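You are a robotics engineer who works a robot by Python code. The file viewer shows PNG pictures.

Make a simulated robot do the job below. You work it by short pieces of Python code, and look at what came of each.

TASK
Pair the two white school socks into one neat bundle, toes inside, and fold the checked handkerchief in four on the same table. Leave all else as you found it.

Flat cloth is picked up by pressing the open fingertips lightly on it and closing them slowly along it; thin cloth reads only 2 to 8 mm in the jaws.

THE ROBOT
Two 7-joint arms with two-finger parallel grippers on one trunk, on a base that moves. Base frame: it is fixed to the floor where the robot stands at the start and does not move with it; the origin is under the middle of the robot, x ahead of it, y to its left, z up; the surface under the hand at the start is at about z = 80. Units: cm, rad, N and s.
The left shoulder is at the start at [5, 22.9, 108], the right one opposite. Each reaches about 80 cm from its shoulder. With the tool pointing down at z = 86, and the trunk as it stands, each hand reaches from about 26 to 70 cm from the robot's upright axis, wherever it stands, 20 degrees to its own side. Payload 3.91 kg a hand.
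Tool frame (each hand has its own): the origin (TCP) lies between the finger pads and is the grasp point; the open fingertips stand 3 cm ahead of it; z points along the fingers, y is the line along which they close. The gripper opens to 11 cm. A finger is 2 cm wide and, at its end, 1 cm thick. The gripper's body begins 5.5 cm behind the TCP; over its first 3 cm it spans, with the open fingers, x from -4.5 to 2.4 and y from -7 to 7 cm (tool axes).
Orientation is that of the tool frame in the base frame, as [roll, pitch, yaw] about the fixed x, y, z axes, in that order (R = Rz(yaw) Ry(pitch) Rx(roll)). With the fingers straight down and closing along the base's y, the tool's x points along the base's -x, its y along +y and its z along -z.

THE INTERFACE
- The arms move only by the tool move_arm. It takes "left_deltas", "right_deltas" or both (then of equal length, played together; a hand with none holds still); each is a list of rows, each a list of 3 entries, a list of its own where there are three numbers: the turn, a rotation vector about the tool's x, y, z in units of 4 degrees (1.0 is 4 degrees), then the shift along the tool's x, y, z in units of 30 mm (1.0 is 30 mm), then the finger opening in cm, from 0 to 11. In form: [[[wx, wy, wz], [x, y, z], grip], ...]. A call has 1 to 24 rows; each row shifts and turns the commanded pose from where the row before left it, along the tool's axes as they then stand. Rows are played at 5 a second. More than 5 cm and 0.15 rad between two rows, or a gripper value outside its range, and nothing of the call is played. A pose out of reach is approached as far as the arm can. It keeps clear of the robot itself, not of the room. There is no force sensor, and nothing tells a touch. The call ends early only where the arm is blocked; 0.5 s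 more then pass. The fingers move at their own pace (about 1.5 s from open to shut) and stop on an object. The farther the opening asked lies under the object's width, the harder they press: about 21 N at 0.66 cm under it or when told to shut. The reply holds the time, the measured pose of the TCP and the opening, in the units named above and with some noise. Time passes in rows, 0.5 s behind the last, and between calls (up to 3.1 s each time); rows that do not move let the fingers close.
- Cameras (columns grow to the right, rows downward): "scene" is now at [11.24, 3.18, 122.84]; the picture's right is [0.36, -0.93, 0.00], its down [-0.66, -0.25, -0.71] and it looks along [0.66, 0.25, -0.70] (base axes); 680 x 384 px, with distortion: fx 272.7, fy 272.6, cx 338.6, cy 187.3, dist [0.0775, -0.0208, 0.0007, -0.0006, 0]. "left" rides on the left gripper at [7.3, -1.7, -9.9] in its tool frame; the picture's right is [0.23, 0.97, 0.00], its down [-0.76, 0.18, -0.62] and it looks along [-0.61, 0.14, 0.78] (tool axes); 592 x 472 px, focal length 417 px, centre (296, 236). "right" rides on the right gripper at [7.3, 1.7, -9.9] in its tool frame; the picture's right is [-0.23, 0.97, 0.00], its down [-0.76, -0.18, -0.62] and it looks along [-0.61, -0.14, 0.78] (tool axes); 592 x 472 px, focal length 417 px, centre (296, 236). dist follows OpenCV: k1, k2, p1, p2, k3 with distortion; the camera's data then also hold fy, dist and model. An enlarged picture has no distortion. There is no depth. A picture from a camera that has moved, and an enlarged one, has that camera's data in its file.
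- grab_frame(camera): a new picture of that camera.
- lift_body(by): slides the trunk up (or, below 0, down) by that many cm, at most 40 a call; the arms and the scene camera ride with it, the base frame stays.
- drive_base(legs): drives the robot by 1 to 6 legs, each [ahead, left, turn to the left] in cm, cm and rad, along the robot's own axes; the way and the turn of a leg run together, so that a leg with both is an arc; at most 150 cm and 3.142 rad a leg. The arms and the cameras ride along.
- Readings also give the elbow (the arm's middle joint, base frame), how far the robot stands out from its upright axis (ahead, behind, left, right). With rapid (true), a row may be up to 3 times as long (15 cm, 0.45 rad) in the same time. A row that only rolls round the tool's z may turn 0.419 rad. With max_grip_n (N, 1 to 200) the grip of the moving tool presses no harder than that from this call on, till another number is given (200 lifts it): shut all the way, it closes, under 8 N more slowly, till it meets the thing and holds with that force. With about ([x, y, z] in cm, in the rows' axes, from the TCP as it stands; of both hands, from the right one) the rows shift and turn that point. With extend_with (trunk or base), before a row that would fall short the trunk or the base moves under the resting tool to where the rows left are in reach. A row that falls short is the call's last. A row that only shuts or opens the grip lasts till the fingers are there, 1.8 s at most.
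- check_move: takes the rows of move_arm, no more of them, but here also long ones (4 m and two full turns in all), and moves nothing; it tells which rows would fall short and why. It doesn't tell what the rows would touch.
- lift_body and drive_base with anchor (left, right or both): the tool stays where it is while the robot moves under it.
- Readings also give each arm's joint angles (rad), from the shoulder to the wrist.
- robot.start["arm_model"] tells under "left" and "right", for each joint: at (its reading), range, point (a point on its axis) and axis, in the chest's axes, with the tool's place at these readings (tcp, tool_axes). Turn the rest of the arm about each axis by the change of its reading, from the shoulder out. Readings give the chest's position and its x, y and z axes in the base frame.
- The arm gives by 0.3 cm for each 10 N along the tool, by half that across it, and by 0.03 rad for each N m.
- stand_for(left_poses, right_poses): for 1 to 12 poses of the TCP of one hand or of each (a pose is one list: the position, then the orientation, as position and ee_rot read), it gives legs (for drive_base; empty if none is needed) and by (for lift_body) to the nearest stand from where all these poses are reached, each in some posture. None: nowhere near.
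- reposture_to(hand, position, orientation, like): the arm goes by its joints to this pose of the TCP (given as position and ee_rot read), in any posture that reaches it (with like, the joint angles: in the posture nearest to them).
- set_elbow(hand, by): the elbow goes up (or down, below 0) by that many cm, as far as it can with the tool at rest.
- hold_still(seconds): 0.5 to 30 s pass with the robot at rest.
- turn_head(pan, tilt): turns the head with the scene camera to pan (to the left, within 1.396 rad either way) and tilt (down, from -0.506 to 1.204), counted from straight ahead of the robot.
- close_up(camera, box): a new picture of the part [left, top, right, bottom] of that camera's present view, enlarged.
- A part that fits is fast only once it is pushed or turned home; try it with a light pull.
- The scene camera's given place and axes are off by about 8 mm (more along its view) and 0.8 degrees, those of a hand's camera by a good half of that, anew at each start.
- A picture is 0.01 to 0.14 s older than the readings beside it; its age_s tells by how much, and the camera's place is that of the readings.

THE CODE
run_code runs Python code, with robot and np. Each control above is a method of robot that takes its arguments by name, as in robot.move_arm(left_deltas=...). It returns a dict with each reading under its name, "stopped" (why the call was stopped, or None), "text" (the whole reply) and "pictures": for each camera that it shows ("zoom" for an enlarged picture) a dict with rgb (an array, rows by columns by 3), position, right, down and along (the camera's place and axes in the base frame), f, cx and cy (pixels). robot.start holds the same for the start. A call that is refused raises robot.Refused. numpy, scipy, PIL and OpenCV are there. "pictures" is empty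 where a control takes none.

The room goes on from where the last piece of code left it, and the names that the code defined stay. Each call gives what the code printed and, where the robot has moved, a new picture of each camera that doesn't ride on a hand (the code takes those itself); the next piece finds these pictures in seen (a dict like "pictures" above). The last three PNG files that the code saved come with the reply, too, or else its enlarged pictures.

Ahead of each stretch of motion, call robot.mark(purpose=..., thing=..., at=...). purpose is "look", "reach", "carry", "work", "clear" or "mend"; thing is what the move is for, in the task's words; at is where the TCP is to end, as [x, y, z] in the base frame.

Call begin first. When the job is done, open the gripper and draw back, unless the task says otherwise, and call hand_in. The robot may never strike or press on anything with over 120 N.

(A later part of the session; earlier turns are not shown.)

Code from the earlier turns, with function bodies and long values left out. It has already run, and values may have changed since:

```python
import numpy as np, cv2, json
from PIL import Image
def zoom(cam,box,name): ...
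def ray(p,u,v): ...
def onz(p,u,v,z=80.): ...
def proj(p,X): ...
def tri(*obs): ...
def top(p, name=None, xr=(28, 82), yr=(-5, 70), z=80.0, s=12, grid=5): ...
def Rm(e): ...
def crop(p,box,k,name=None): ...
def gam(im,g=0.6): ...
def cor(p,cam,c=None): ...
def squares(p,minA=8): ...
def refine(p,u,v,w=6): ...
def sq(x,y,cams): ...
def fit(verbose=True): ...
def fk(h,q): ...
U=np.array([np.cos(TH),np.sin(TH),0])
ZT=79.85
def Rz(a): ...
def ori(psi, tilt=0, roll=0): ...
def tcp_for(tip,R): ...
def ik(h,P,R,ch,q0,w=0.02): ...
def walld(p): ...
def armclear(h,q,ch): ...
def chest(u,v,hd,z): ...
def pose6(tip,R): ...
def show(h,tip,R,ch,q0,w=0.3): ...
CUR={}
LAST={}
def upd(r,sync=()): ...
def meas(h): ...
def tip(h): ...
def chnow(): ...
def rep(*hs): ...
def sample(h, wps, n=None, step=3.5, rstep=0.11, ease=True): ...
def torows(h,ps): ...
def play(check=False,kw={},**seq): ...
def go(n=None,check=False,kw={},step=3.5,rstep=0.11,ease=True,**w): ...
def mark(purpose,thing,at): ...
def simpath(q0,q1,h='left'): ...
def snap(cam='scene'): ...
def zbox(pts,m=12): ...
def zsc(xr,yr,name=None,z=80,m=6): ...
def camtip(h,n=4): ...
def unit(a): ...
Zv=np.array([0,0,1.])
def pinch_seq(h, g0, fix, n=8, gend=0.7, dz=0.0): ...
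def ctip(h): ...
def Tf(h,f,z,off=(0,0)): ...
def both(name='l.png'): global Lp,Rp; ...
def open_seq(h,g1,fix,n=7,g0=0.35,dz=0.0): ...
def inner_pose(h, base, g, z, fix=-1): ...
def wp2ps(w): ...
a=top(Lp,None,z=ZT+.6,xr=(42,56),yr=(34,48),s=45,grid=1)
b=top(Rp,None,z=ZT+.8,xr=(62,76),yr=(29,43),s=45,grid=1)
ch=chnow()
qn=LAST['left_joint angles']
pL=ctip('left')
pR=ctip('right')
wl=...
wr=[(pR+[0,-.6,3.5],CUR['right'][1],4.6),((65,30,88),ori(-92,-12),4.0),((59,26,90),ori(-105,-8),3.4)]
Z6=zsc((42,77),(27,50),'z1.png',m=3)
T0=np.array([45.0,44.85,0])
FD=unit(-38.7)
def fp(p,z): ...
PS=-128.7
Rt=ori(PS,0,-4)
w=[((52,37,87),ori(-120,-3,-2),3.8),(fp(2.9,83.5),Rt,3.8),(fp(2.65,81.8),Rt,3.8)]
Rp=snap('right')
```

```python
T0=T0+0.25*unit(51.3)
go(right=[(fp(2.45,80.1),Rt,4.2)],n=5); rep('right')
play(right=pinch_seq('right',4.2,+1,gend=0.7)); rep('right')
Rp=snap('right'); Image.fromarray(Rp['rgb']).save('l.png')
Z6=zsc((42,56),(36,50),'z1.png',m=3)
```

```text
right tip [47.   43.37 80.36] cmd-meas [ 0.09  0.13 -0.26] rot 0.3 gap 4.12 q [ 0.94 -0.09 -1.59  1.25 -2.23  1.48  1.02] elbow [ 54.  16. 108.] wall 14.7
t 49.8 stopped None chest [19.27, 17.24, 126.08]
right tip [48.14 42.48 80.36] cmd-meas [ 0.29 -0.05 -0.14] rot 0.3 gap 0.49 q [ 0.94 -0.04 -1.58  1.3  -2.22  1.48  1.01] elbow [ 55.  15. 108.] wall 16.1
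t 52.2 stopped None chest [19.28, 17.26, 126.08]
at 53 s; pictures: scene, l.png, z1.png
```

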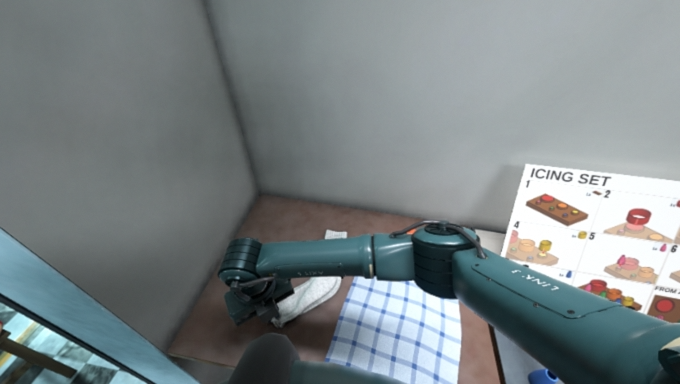

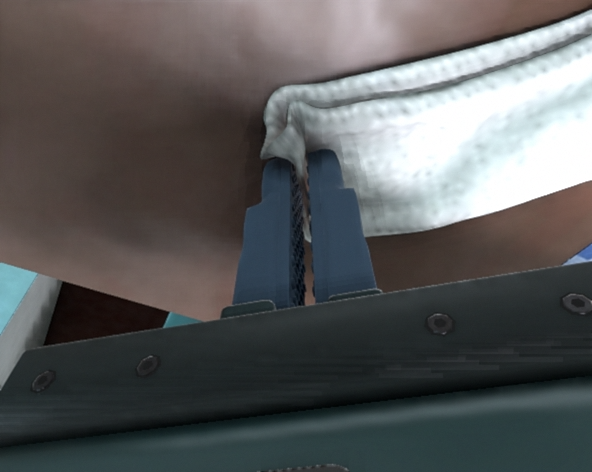

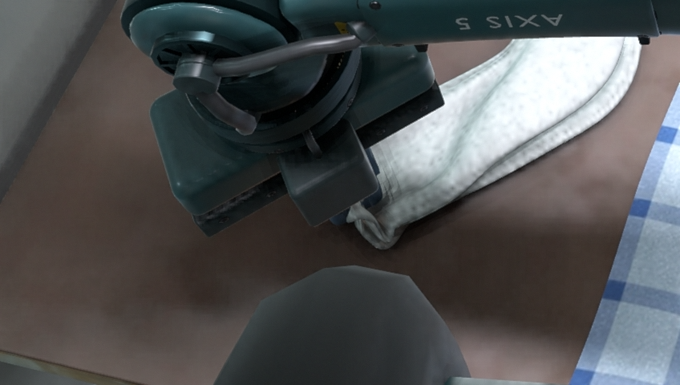

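```python
mark('work','white school socks',tcp_for(fp(11.4,82.3),ori(PS,0,45)))
go(right=[(fp(4.9,82.5),ori(PS,0,3),0),(fp(6.5,84.0),ori(PS,0,14),0),(fp(8.5,84.4),ori(PS,0,26),0)],n=9); rep('right')
Rp=snap('right'); Image.fromarray(Rp['rgb']).save('l.png')
Z6=zsc((44,60),(32,48),'z1.png',m=3)
```

```text
right tip [51.63 39.72 84.41] cmd-meas [ 0.17 -0.   -0.01] rot 0.4 gap 0.41 q [ 0.86  0.34 -1.31  1.52 -1.88  1.23  0.66] elbow [ 59.   4. 107.] wall 27.6
t 55.3 stopped None chest [19.29, 17.28, 126.08]
at 55 s; pictures: scene, l.png, z1.png
```

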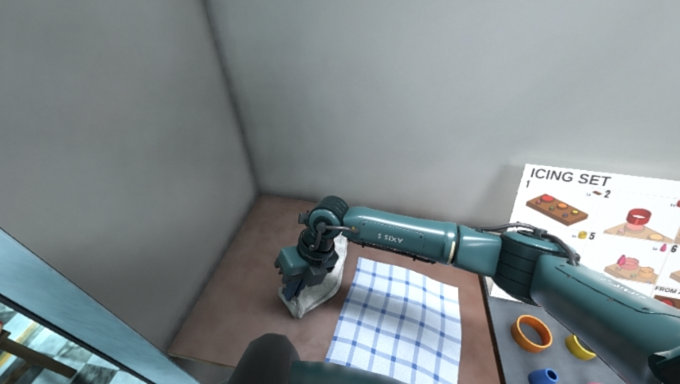

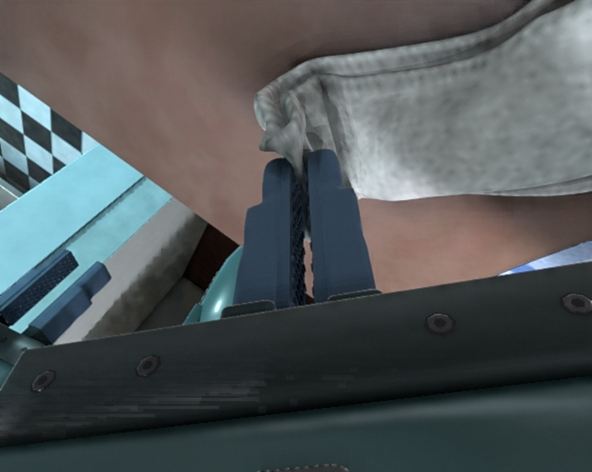

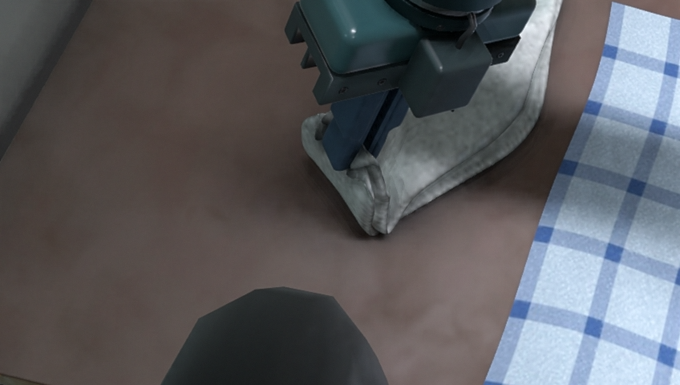

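```python
go(right=[(fp(10.5,83.9),ori(PS,0,38),0),(fp(11.6,82.4),ori(PS,0,46),0)],n=7); rep('right')
Rp=snap('right'); Image.fromarray(Rp['rgb']).save('l.png')
Z6=zsc((44,60),(32,48),'z1.png',m=3)
```

```text
right tip [54.11 37.74 82.29] cmd-meas [0.11 0.06 0.11] rot 0.3 gap 0.43 q [ 0.71  0.42 -1.14  1.31 -1.51  1.14  0.15] elbow [ 57.  -0. 104.] wall 34.6
t 57.1 stopped None chest [19.29, 17.27, 126.08]
at 57 s; pictures: scene, l.png, z1.png
```

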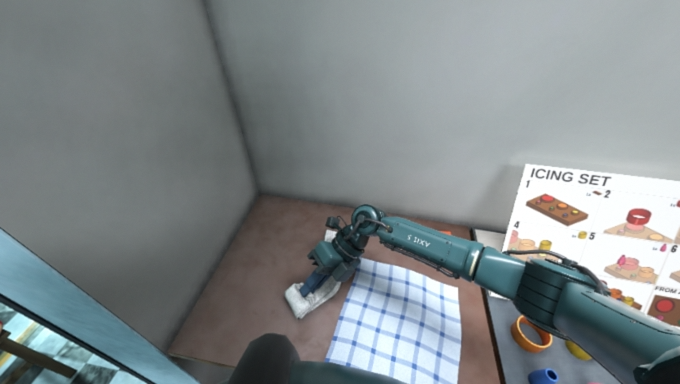

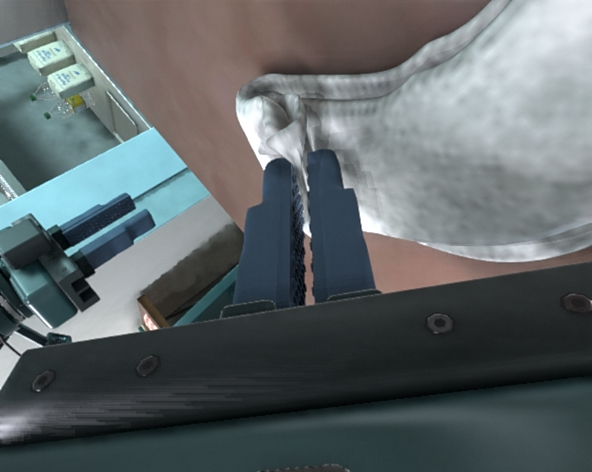

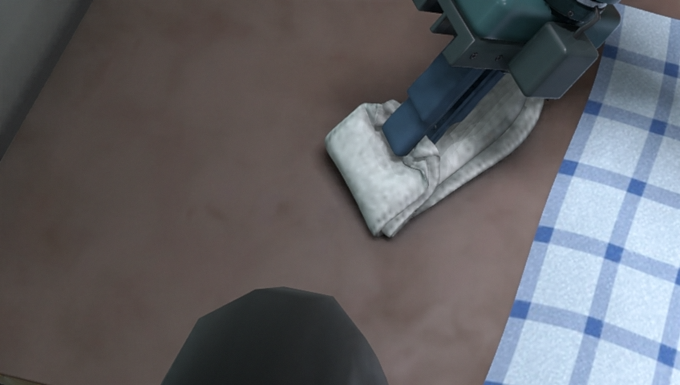

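```python
Rr=CUR['right'][1]; p0=ctip('right')
mark('clear','white school socks',tcp_for(fp(13,88),ori(-80)))
s=open_seq('right',1.9,+1,n=3,g0=0.45); s=s+[s[-1]]
keep=CUR['right']; CUR['right']=list(s[-1]); p1=ctip('right')
s+=sample('right',[(p1+1.6*FD+0.7*Zv,Rr,1.9),(p1+3.6*FD+2.8*Zv,ori(PS+3,0,43),2.4),(fp(15,88),ori(-100,-8,22),5.5),(fp(13,88.5),ori(-62,-14,5),8.5)],step=2.5)
CUR['right']=keep
play(right=s); rep('right')
Rp=snap('right'); Image.fromarray(Rp['rgb']).save('l.png')
Z7=zsc((44,64),(30,48),'z1.png',m=3)
a=top(Z7,None,z=ZT+1.3,xr=(46,64),yr=(30,48),s=36,grid=1); b=top(Rp,None,z=ZT+1.3,xr=(46,64),yr=(30,48),s=36,grid=1)
Image.fromarray(np.hstack([a,b])).save('t0.png')
```

```text
right tip [55.14 36.92 88.44] cmd-meas [ 0.16 -0.01  0.06] rot 0.3 gap 8.54 q [ 1.03  0.41 -1.4   1.65 -1.9   1.35 -0.37] elbow [ 62.   3. 111.] wall 28.2
t 61.5 stopped None chest [19.28, 17.28, 126.08]
at 62 s; pictures: scene, l.png, z1.png, t0.png
```

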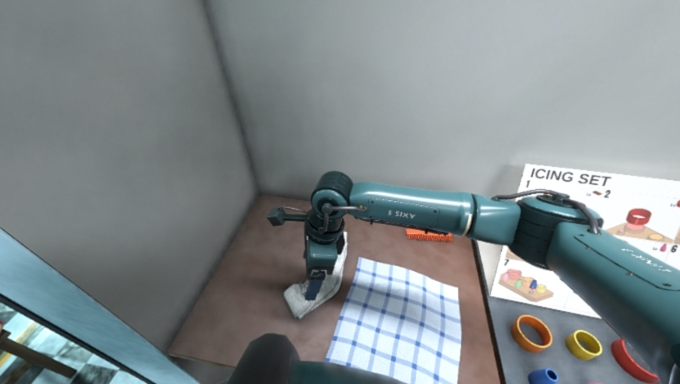

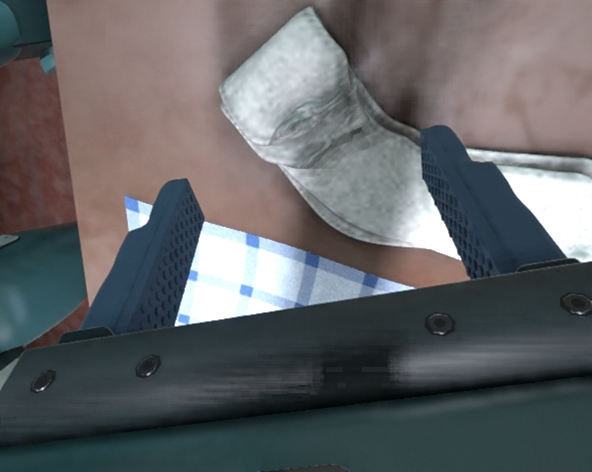

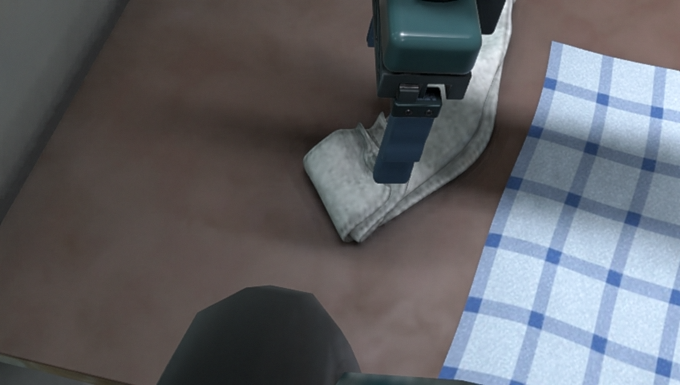

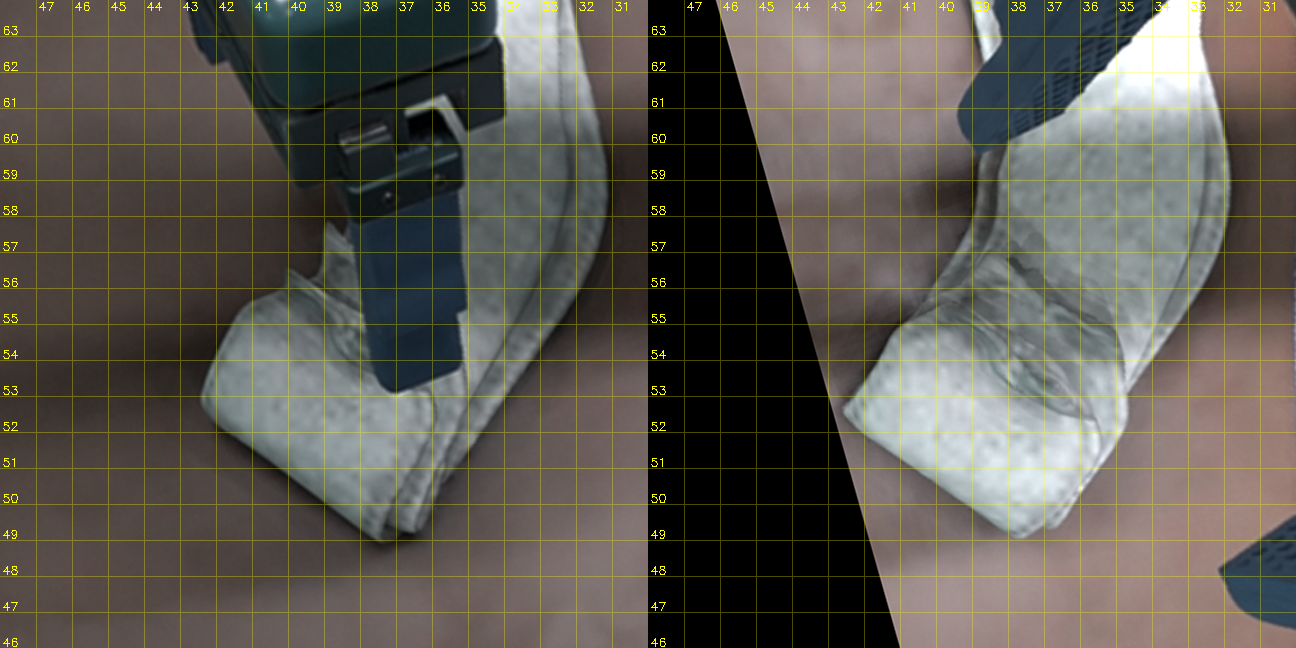

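```python
N0=np.array([50.85,39.55,0]); ND=unit(-35)
ch=chnow(); qn=LAST['right_joint angles']
g2=N0+1.7*ND
for tl in (35,42,48):
    q=show('right',g2+80.95*Zv,ori(-35,tl),ch,qn); W=fk('right',q)[2]@ch[1].T+ch[0]; print('   wrist',W[5].round(1),'wall',round(walld(W[5]),1))
for ps,tl,rl in [(0,-30,-10),(-5,-35,-10),(-10,-40,-5),(-10,-45,-5),(-15,-45,0)]:
    q=show('right',(61,35.3,84),ori(ps,tl,rl),ch,qn); W=fk('right',q)[2]@ch[1].T+ch[0]; print('   wrist',W[5].round(1),'u',round(W[5]@U,1))
Rg=ori(-35,44)
w=[(g2+[-.3,.2,86.5],ori(-42,18,1),8.6),(g2-1.3*ND+83.3*Zv,ori(-35,40),8.6),(g2+80.95*Zv,Rg,8.6)]
go(right=w,check=True);
```

```text
right [52.2 38.6 81. ] err 0.00 clear 12.7 [ 1.06 -0.24 -1.91  1.12 -2.24  1.73 -0.46] elbow [ 53.  20. 111.] uv 55 11 tcp in chest [ 38.4   3.8 -42.7]
   wrist [41.9 45.8 99. ] wall 12.7
right [52.2 38.6 81. ] err 0.00 clear 11.3 [ 1.02 -0.33 -1.97  0.99 -2.27  1.79 -0.47] elbow [ 50.  22. 110.] uv 53 13 tcp in chest [ 38.3   4.1 -42.9]
   wrist [40.2 47.  97.3] wall 11.3
right [52.2 38.6 81. ] err 0.01 clear 10.1 [ 0.77 -0.35 -1.64  0.87 -2.81  1.95 -0.68] elbow [ 46.  20. 106.] uv 49 13 tcp in chest [ 38.2   4.3 -43.1]
   wrist [38.9 47.9 95.7] wall 10.1
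right [61.  35.3 84. ] err 0.00 clear 31.8 [ 0.94  0.34 -1.24  1.11 -1.58  1.42 -1.95] elbow [ 61.   4. 109.] uv 60 -6 tcp in chest [ 46.2  -6.1 -39.5]
   wrist [ 71.8  31.5 102.8] u 76.0
right [61.  35.3 84. ] err 0.00 clear 33.1 [ 0.91  0.34 -1.18  1.06 -1.54  1.43 -1.94] elbow [ 60.   4. 108.] uv 60 -6 tcp in chest [ 46.3  -6.3 -39.7]
   wrist [ 73.   30.4 101.7] u 77.1
right [61.  35.3 84. ] err 0.00 clear 32.8 [ 0.92  0.28 -1.15  0.92 -1.5   1.52 -1.94] elbow [ 60.   6. 108.] uv 60 -4 tcp in chest [ 46.5  -6.3 -39.8]
   wrist [ 74.5  31.  100.8] u 78.6
right [61.  35.3 84. ] err 0.00 clear 33.2 [ 0.92  0.23 -1.1   0.79 -1.47  1.58 -2.02] elbow [ 59.   7. 108.] uv 60 -3 tcp in chest [ 46.6  -6.4 -40. ]
   wrist [75.9 30.7 99.5] u 80.0
right [61.  35.3 84. ] err 0.00 clear 32.7 [ 0.93  0.21 -1.11  0.76 -1.47  1.6  -1.97] elbow [ 59.   8. 108.] uv 60 -2 tcp in chest [ 46.7  -6.4 -40. ]
   wrist [76.  31.3 99.6] u 80.1
every row is in reach
at 62 s; pictures: scene
```

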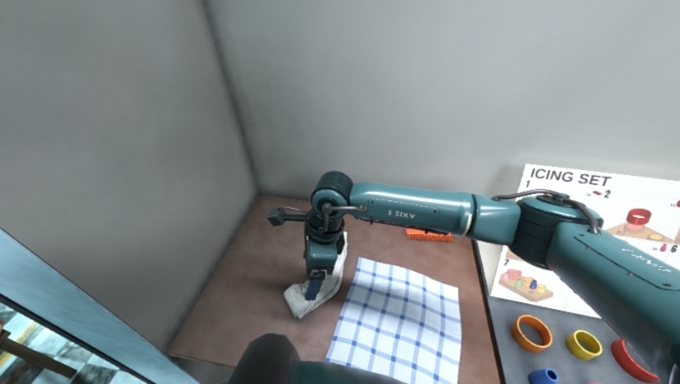

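```python
Rg=ori(-35,42)
w=[(g2+[-.3,.2,86.5],ori(-42,18,1),8.6),(g2-1.3*ND+83.3*Zv,ori(-35,38),8.6),(g2+81.0*Zv,Rg,8.6)]
mark('reach','white school socks',tcp_for(g2+81*Zv,Rg))
go(right=w,step=2.5); rep('right')
Rp=snap('right'); Image.fromarray(Rp['rgb']).save('l.png')
Z7=zsc((44,64),(30,48),'z1.png',m=3)
```

```text
right tip [52.09 38.56 80.91] cmd-meas [0.15 0.01 0.09] rot 0.2 gap 8.54 q [ 1.05 -0.34 -2.01  1.   -2.2   1.77 -0.45] elbow [ 50.  22. 111.] wall 11.2
t 64.8 stopped None chest [19.29, 17.28, 126.08]
at 65 s; pictures: scene, l.png, z1.png
```

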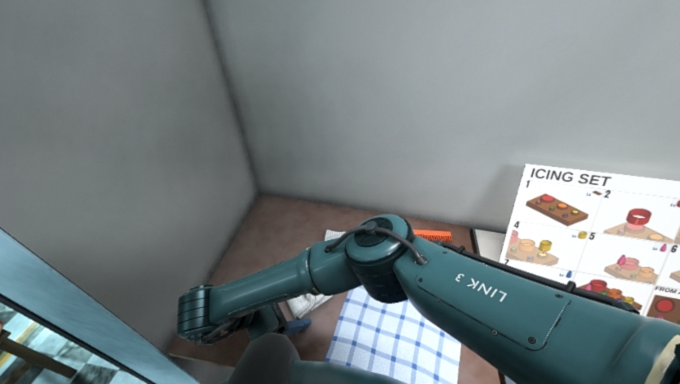

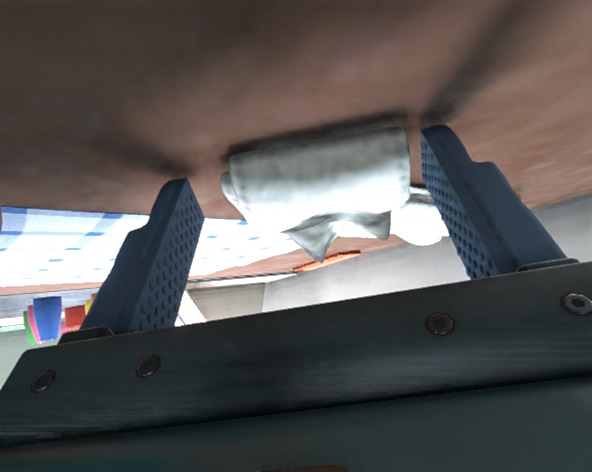

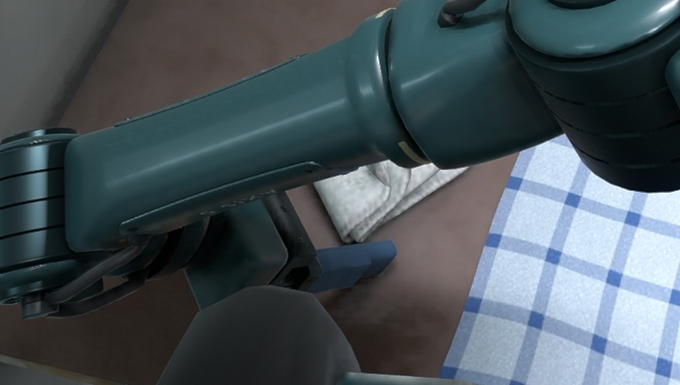

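```python
g2b=g2+0.25*Rg[:,1]
go(right=[(g2b+81.0*Zv,Rg,4.5)],n=7); rep('right')
Rp=snap('right'); Image.fromarray(Rp['rgb']).save('l.png')
Z7=zsc((44,64),(30,48),'z1.png',m=3)
```

```text
right tip [52.31 38.68 80.93] cmd-meas [0.07 0.09 0.07] rot 0.2 gap 4.46 q [ 1.06 -0.34 -2.02  0.99 -2.2   1.77 -0.46] elbow [ 50.  22. 111.] wall 11.2
t 67.2 stopped None chest [19.29, 17.27, 126.08]
at 67 s; pictures: scene, l.png, z1.png
```

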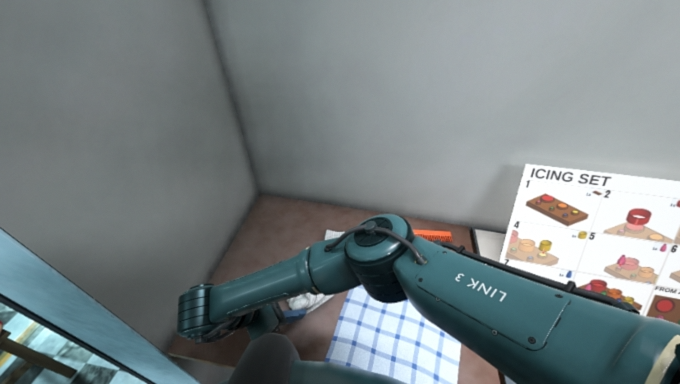

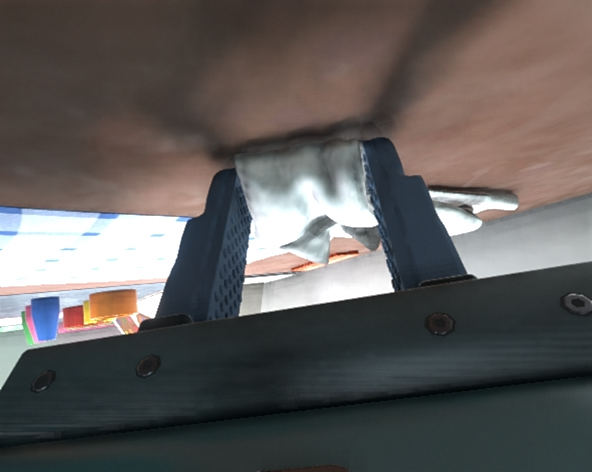

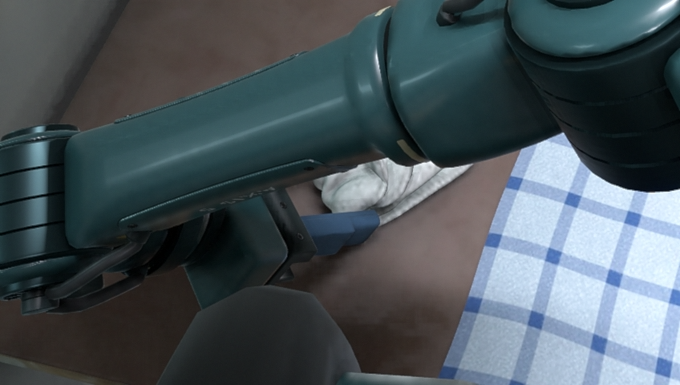

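```python
print(proj(Rp,[[73,40.2,80.5],[74.2,35,80.5]]).round())
mark('work','white school socks',tcp_for((61.8,35.4,83.3),ori(-5,-38,-6)))
go(right=[((53.1,38.25,83.6),ori(-34,28),4.5),((55.2,36.8,85.7),ori(-27,3),4.5)],n=10); rep('right')
Rp=snap('right'); Image.fromarray(Rp['rgb']).save('l.png')
Z7=zsc((48,68),(30,46),'z1.png',m=3)
```

```text
[[515. 202.]
 [453. 221.]]
right tip [55.21 36.7  85.58] cmd-meas [0.   0.11 0.12] rot 0.3 gap 4.44 q [ 1.18  0.24 -1.68  1.58 -2.    1.42 -0.75] elbow [ 62.   9. 114.] wall 23.3
t 69.6 stopped None chest [19.29, 17.27, 126.04]
at 70 s; pictures: scene, l.png, z1.png
```

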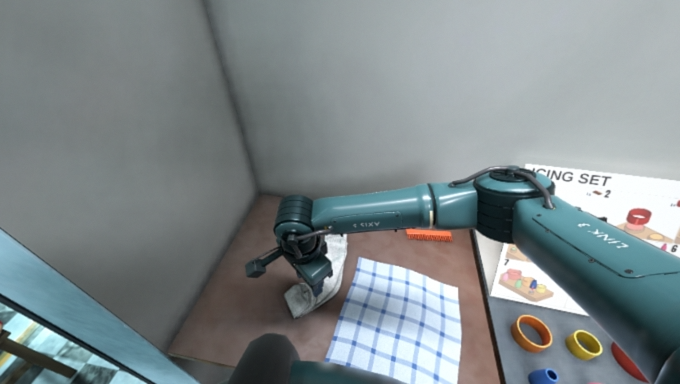

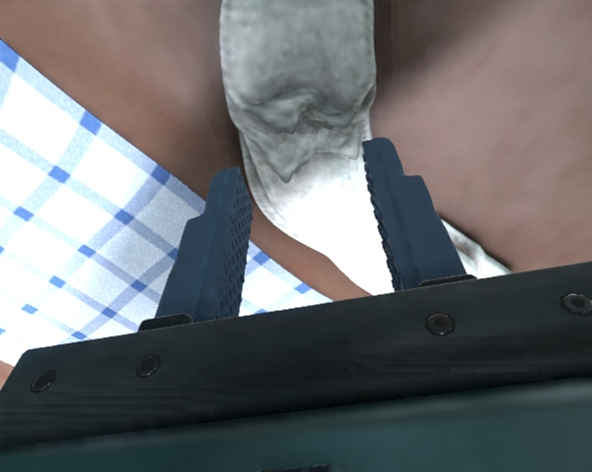

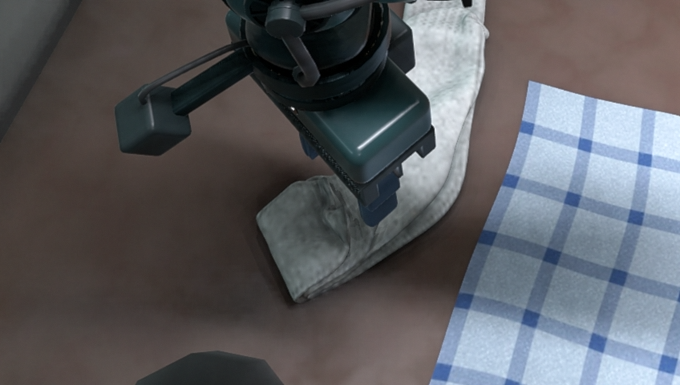

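```python
a=top(Z7,None,z=ZT+1.3,xr=(46,64),yr=(30,48),s=36,grid=1); b=top(Rp,None,z=ZT+1.3,xr=(46,64),yr=(30,48),s=36,grid=1)
Image.fromarray(np.hstack([a,b])).save('t0.png')
z=robot.close_up(camera='right',box=[170,0,430,207])['pictures']['zoom']; Image.fromarray(z['rgb']).save('l.png')
Z8=zsc((48,58),(34,44),'z1.png',m=3)
```

```text
at 70 s; pictures: t0.png, l.png, z1.png
```

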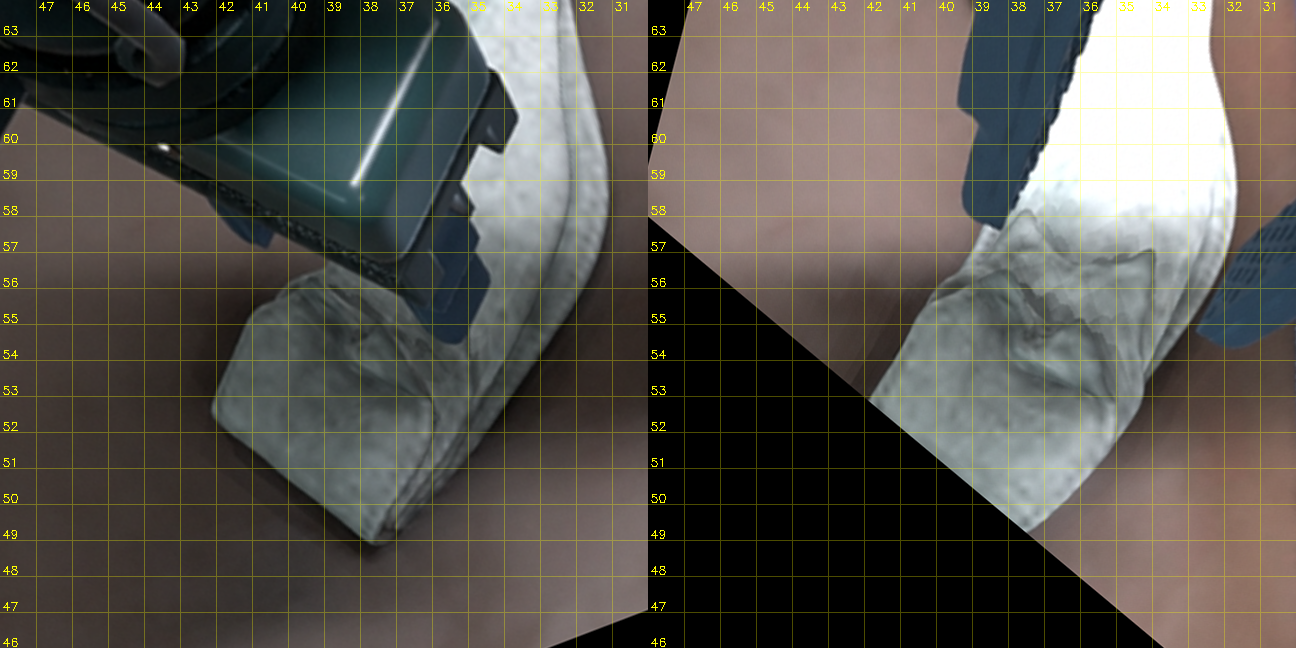

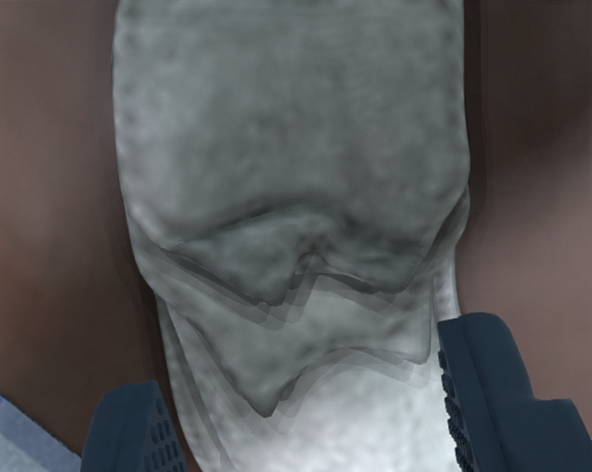

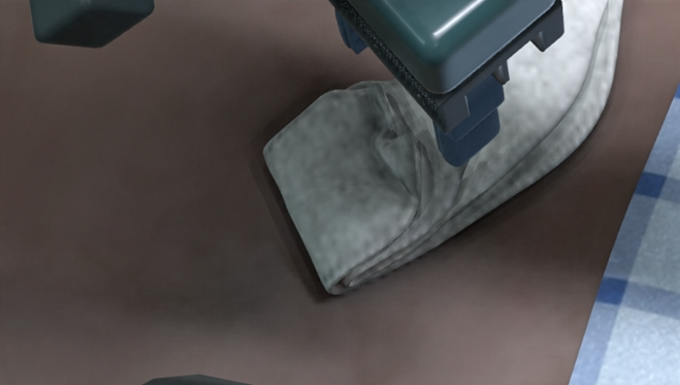

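```python
N0=np.array([50.75,39.75,0]); ND=unit(-39)
def npt(p,z): return N0+p*ND+z*Zv
Rn=ori(-129,0,-6)
mark('mend','white school socks',npt(.85,83.3))
go(right=[(npt(2.5,85.8),ori(-95,0,-3),3.6),(npt(.85,83.2),Rn,3.4)],step=2.5,rstep=.135); rep('right')
Rp=snap('right'); Image.fromarray(Rp['rgb']).save('l.png')
top(Rp,'t0.png',z=ZT+1.3,xr=(46,60),yr=(33,47),s=45,grid=1);
```

```text
right tip [51.43 39.08 83.16] cmd-meas [-0.03  0.13  0.04] rot 0.4 gap 3.51 q [ 0.94  0.09 -1.5   1.47 -2.25  1.6   1.  ] elbow [ 57.  12. 108.] wall 19.2
t 73.4 stopped None chest [19.29, 17.28, 126.04]
at 73 s; pictures: scene, l.png, t0.png
```

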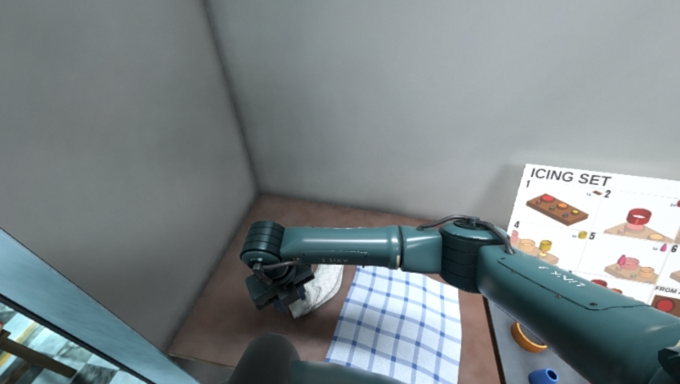

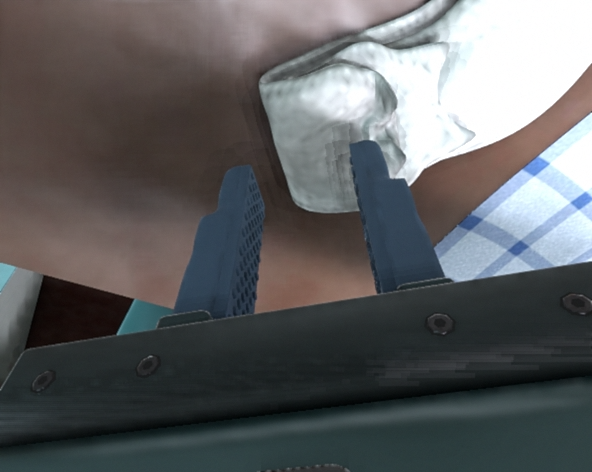

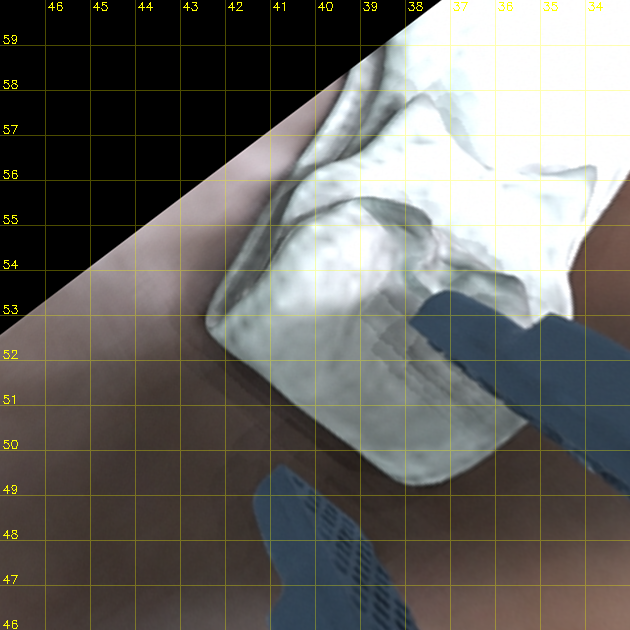

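```python
go(right=[(npt(.9,80.3),Rn,3.4)],n=5); rep('right')
play(right=pinch_seq('right',3.4,+1,n=7,gend=0.9)); rep('right')
Rp=snap('right'); Image.fromarray(Rp['rgb']).save('l.png')
Z8=zsc((48,58),(34,44),'z1.png',m=3)
```

```text
right tip [51.35 39.29 80.5 ] cmd-meas [ 0.1 -0.1 -0.2] rot 0.4 gap 3.52 q [ 0.91  0.08 -1.52  1.4  -2.28  1.54  0.98] elbow [ 57.  12. 107.] wall 19.2
t 74.7 stopped None chest [19.25, 17.24, 126.05]
right tip [52.14 38.54 80.63] cmd-meas [ 0.26 -0.13 -0.21] rot 0.3 gap 0.69 q [ 0.92  0.11 -1.52  1.42 -2.27  1.54  0.96] elbow [ 57.  11. 107.] wall 20.1
t 82.0 stopped None chest [19.25, 17.25, 126.04]
at 82 s; pictures: scene, l.png, z1.png
```

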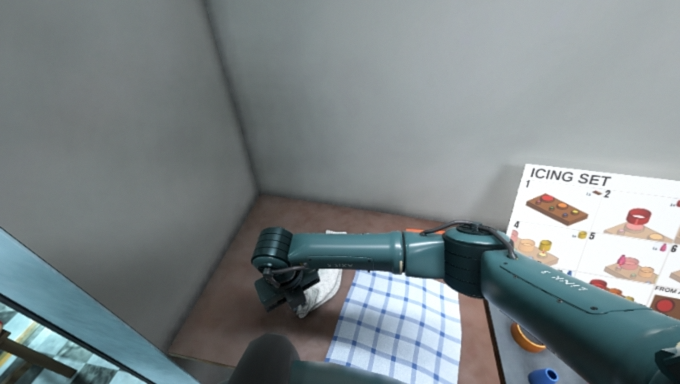

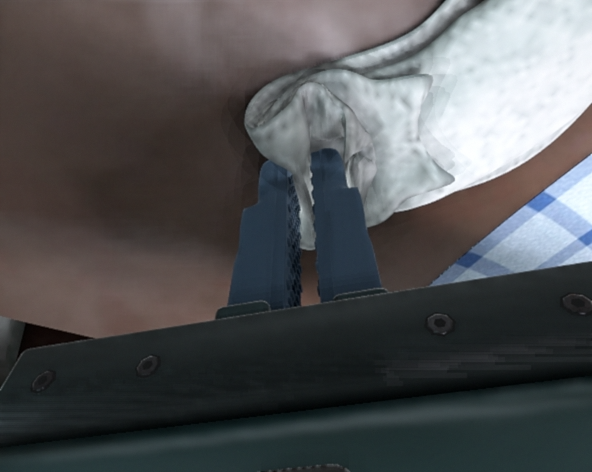

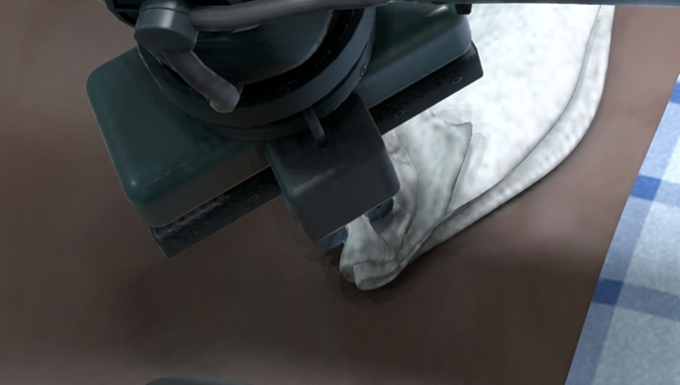

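```python
mark('work','white school socks',tcp_for((61.2,35.3,83),ori(-85,-6,37)))
go(right=[((53,37.9,83.2),ori(-126,0,3),0),((55.3,36.4,85.4),ori(-113,-2,16),0),((58,35.2,85.6),ori(-97,-4,26),0)],n=12); rep('right')
Rp=snap('right'); Image.fromarray(Rp['rgb']).save('l.png')
Z8=zsc((52,66),(30,42),'z1.png',m=3)
```

```text
right tip [57.89 35.12 85.75] cmd-meas [ 0.12  0.09 -0.15] rot 0.4 gap 0.67 q [ 0.95  0.38 -1.27  1.34 -1.68  1.44 -0.1 ] elbow [ 61.   3. 109.] wall 30.0
t 84.9 stopped None chest [19.29, 17.27, 126.04]
at 85 s; pictures: scene, l.png, z1.png
```

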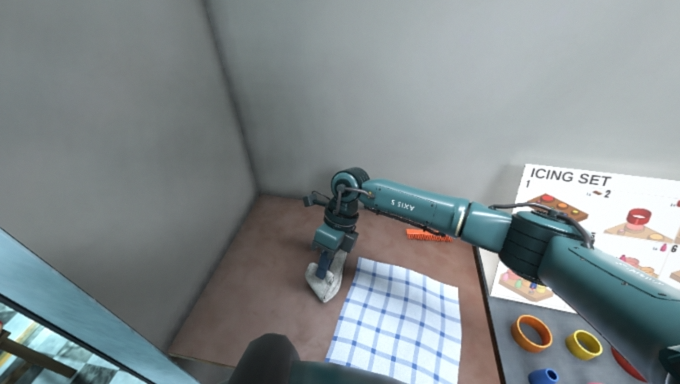

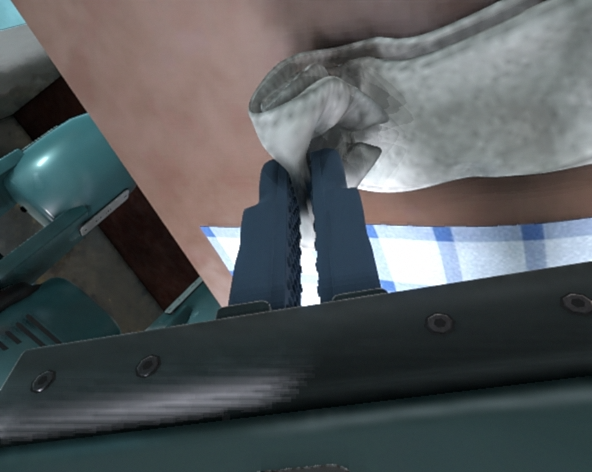

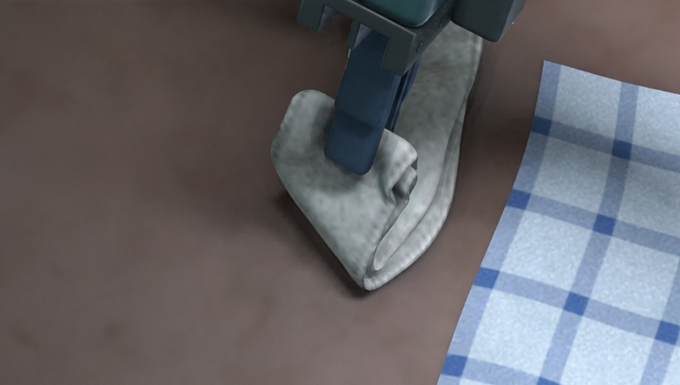

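```python
print(onz(Z8,368,290,80.5).round(1),onz(Z8,275,160,82).round(1))
go(right=[((59.8,35.0,84.2),ori(-87,-6,33),0),((61.5,35.2,83.0),ori(-82,-7,37),0)],n=7); rep('right')
Rp=snap('right'); Image.fromarray(Rp['rgb']).save('l.png')
Z8=zsc((52,66),(30,42),'z1.png',m=3)
top(Z8,'t0.png',z=ZT+1.5,xr=(50,68),yr=(27,45),s=36,grid=1);
```

```text
[54.3 33.2 80.5] [57.7 39.2 82. ]
right tip [61.44 35.19 83.07] cmd-meas [ 0.06  0.02 -0.07] rot 0.2 gap 0.67 q [ 1.01  0.14 -1.26  0.68 -1.52  1.62 -0.77] elbow [ 59.  11. 110.] wall 29.1
t 87.0 stopped None chest [19.29, 17.25, 126.04]
at 87 s; pictures: scene, l.png, z1.png, t0.png
```

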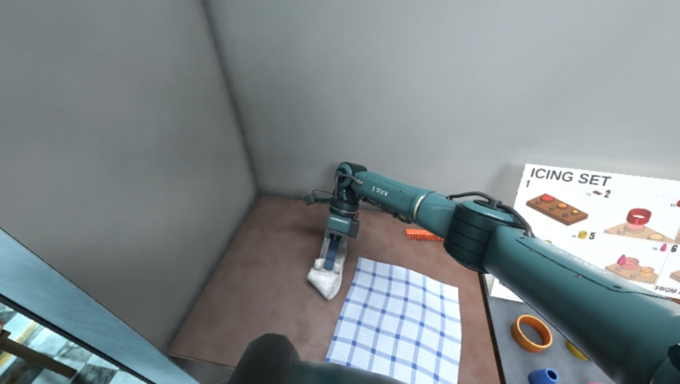

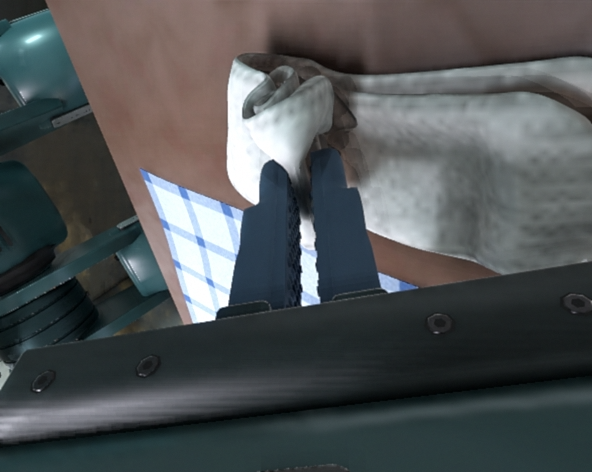

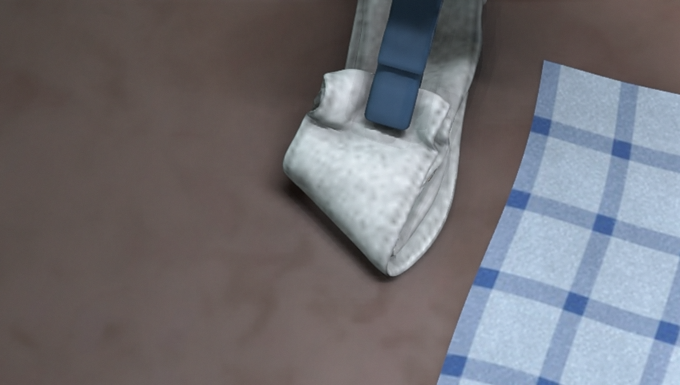

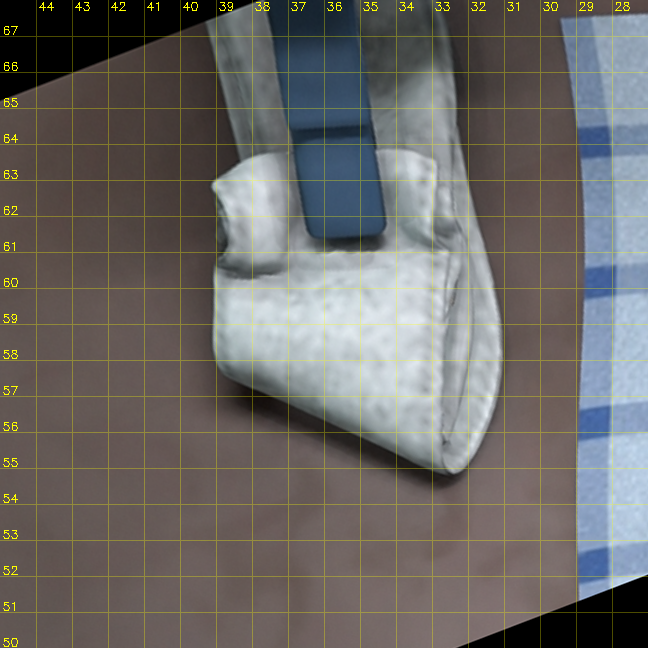

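```python
LD=unit(9)
Rr=CUR['right'][1]
mark('clear','white school socks',tcp_for((70,36,86),ori(-80,-15,8)))
s=open_seq('right',2.0,+1,n=3,g0=0.7)
keep=CUR['right']; CUR['right']=list(s[-1]); p1=ctip('right')
s+=sample('right',[(p1+1.3*LD+0.4*Zv,ori(-82,-7,34),2.0),(p1+3.2*LD+1.8*Zv,ori(-82,-9,27),2.4),(np.array([69.5,35.5,86.]),ori(-80,-15,6),4.2)],step=2.0)
CUR['right']=keep
play(right=s,check=True)
play(right=s); rep('right')
Rp=snap('right'); Image.fromarray(Rp['rgb']).save('l.png')
Z8=zsc((53,76),(30,42),'z1.png',m=3)
a=top(Z8,None,z=ZT+1.5,xr=(52,78),yr=(27,45),s=30,grid=1); b=top(Rp,None,z=ZT+1,xr=(52,78),yr=(27,45),s=30,grid=1)
Image.fromarray(np.hstack([a,b])).save('t0.png')
```

```text
every row is in reach
right tip [69.38 35.5  86.11] cmd-meas [ 0.12  0.01 -0.11] rot 0.3 gap 4.19 q [ 1.03  0.44 -1.29  1.24 -1.82  1.26 -0.52] elbow [ 62.   3. 112.] wall 33.3
t 89.5 stopped None chest [19.29, 17.27, 126.04]
at 89 s; pictures: scene, l.png, z1.png, t0.png
```

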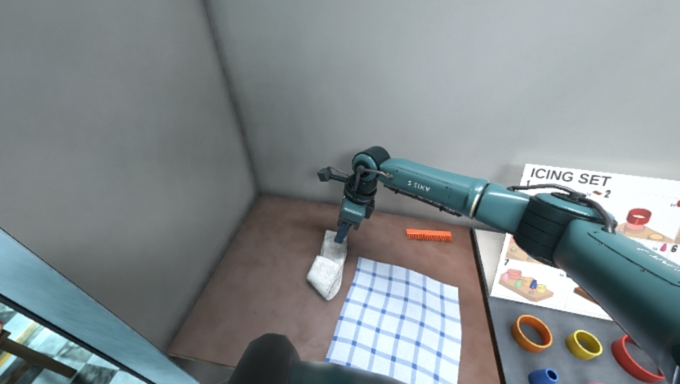

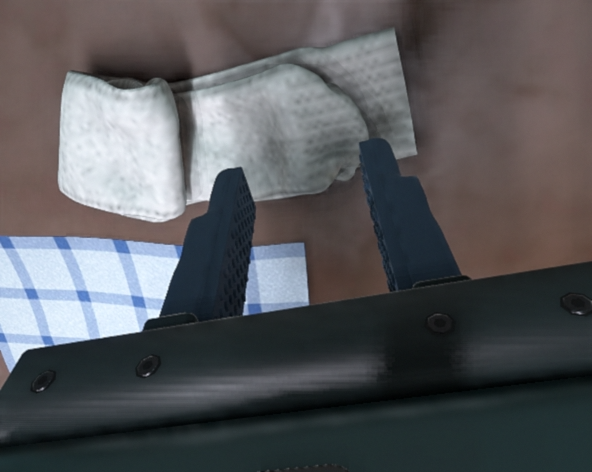

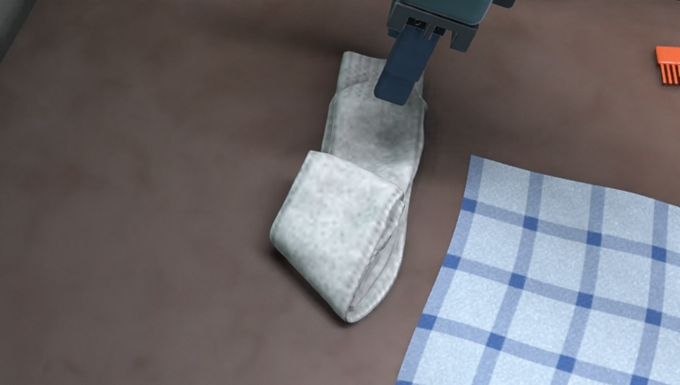

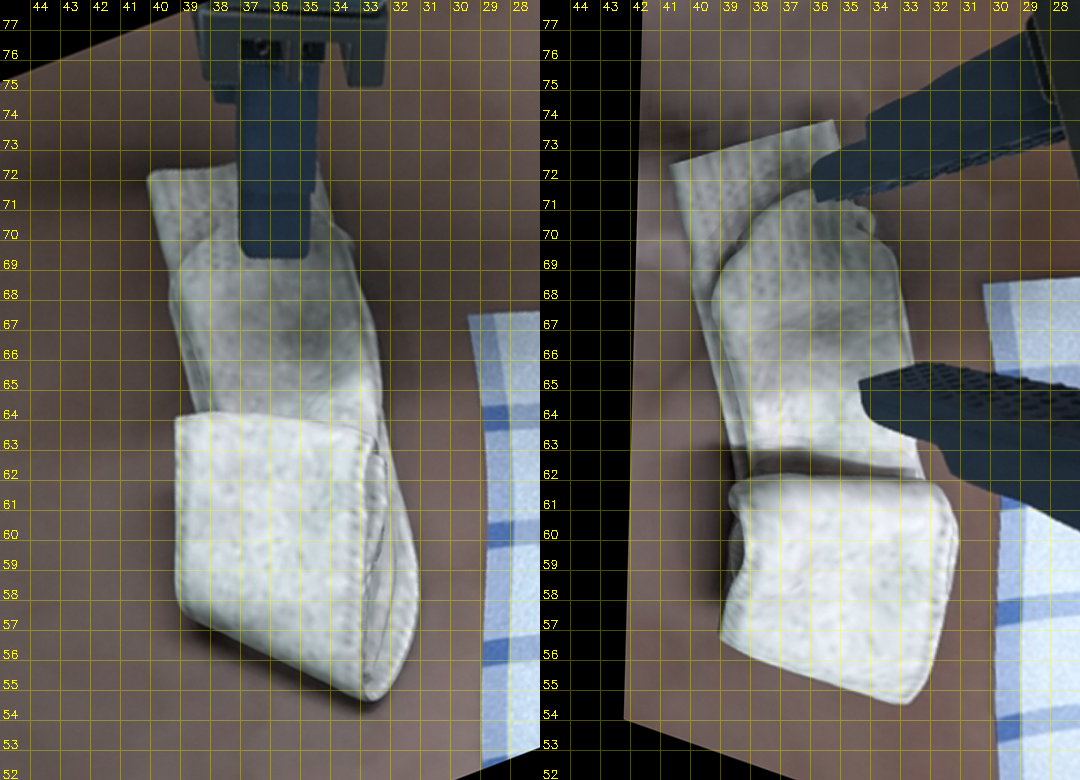

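```python
print(tri((Z8,310,152),(Rp,160,79)),tri((Z8,346,52),(Rp,395,29)))
C0=np.array([73.4,37.55,0]); CD=unit(13)
def cp(p,z): return C0-p*CD+z*Zv
Rc3=ori(-77,-8,4)
w=[(cp(1.5,82.8),Rc3,4.1),(cp(1.3,80.25),Rc3,4.1)]
go(right=w,check=True)
mark('reach','white school socks',tcp_for(cp(1.3,80.3),Rc3))
go(right=w,n=8); rep('right')
Rp=snap('right'); Image.fromarray(Rp['rgb']).save('l.png')
```

```text
(array([62.80955634, 38.6718659 , 83.30384302]), [0.17618126341843723, 0.17618126341843843]) (array([72.68405416, 40.44297709, 80.46890762]), [0.21851180004892684, 0.21851180004892976])
every row is in reach
right tip [72.05 37.09 80.45] cmd-meas [ 0.08  0.17 -0.2 ] rot 0.1 gap 4.22 q [ 1.05  0.21 -1.36  0.82 -1.86  1.23 -0.71] elbow [ 60.   9. 111.] wall 29.3
t 91.5 stopped None chest [19.26, 17.26, 126.04]
at 92 s; pictures: scene, l.png
```

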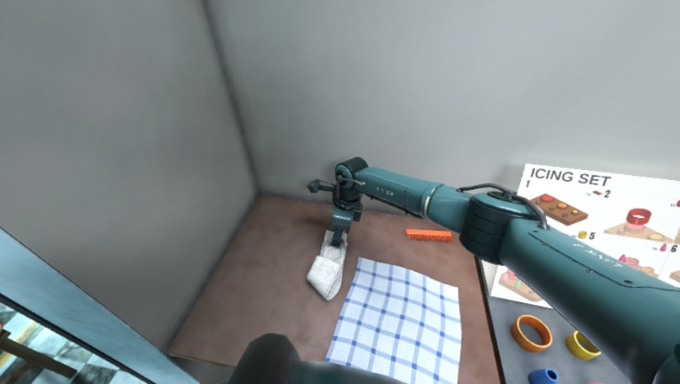

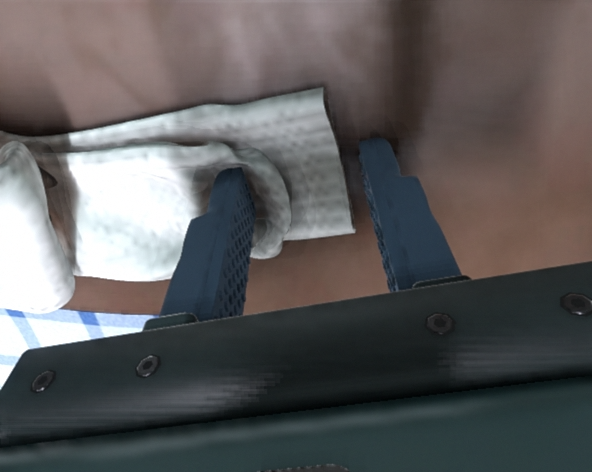

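```python
play(right=pinch_seq('right',4.1,-1,n=8,gend=0.5,dz=-0.12)[:-1]); rep('right')
Rp=snap('right'); Image.fromarray(Rp['rgb']).save('l.png')
```

```text
right tip [70.25 36.73 80.49] cmd-meas [ 0.14  0.11 -0.23] rot 0.2 gap 0.46 q [ 1.03  0.25 -1.38  0.95 -1.88  1.24 -0.63] elbow [ 61.   8. 111.] wall 29.3
t 94.4 stopped None chest [19.26, 17.26, 126.04]
at 94 s; pictures: scene, l.png
```

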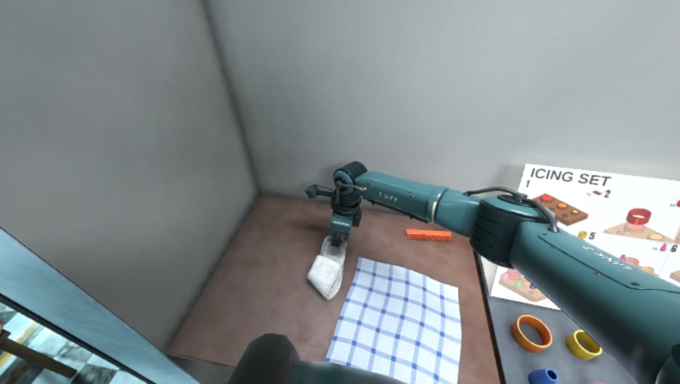

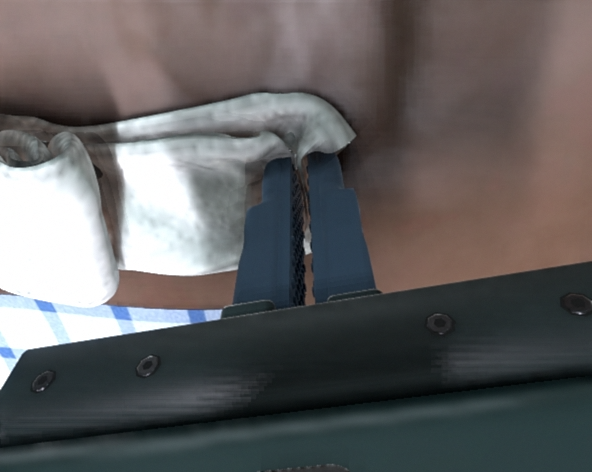

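```python
mark('work','white school socks',tcp_for((59.5,35.3,84.6),ori(-88,-3,-45)))
go(right=[((69.5,36.7,83),ori(-78,-8,-3),0),((66.5,36.2,86.3),ori(-81,-7,-16),0),((63,35.7,87.0),ori(-85,-5,-30),0)],n=11); rep('right')
Rp=snap('right'); Image.fromarray(Rp['rgb']).save('l.png')
Z8=zsc((53,70),(30,42),'z1.png',m=3)
```

```text
right tip [62.76 35.62 87.12] cmd-meas [ 0.25  0.07 -0.12] rot 0.2 gap 0.4 q [ 1.02  0.35 -1.59  1.74 -2.65  1.55  0.35] elbow [ 61.   5. 110.] wall 27.0
t 96.9 stopped None chest [19.28, 17.27, 126.05]
at 97 s; pictures: scene, l.png, z1.png
```

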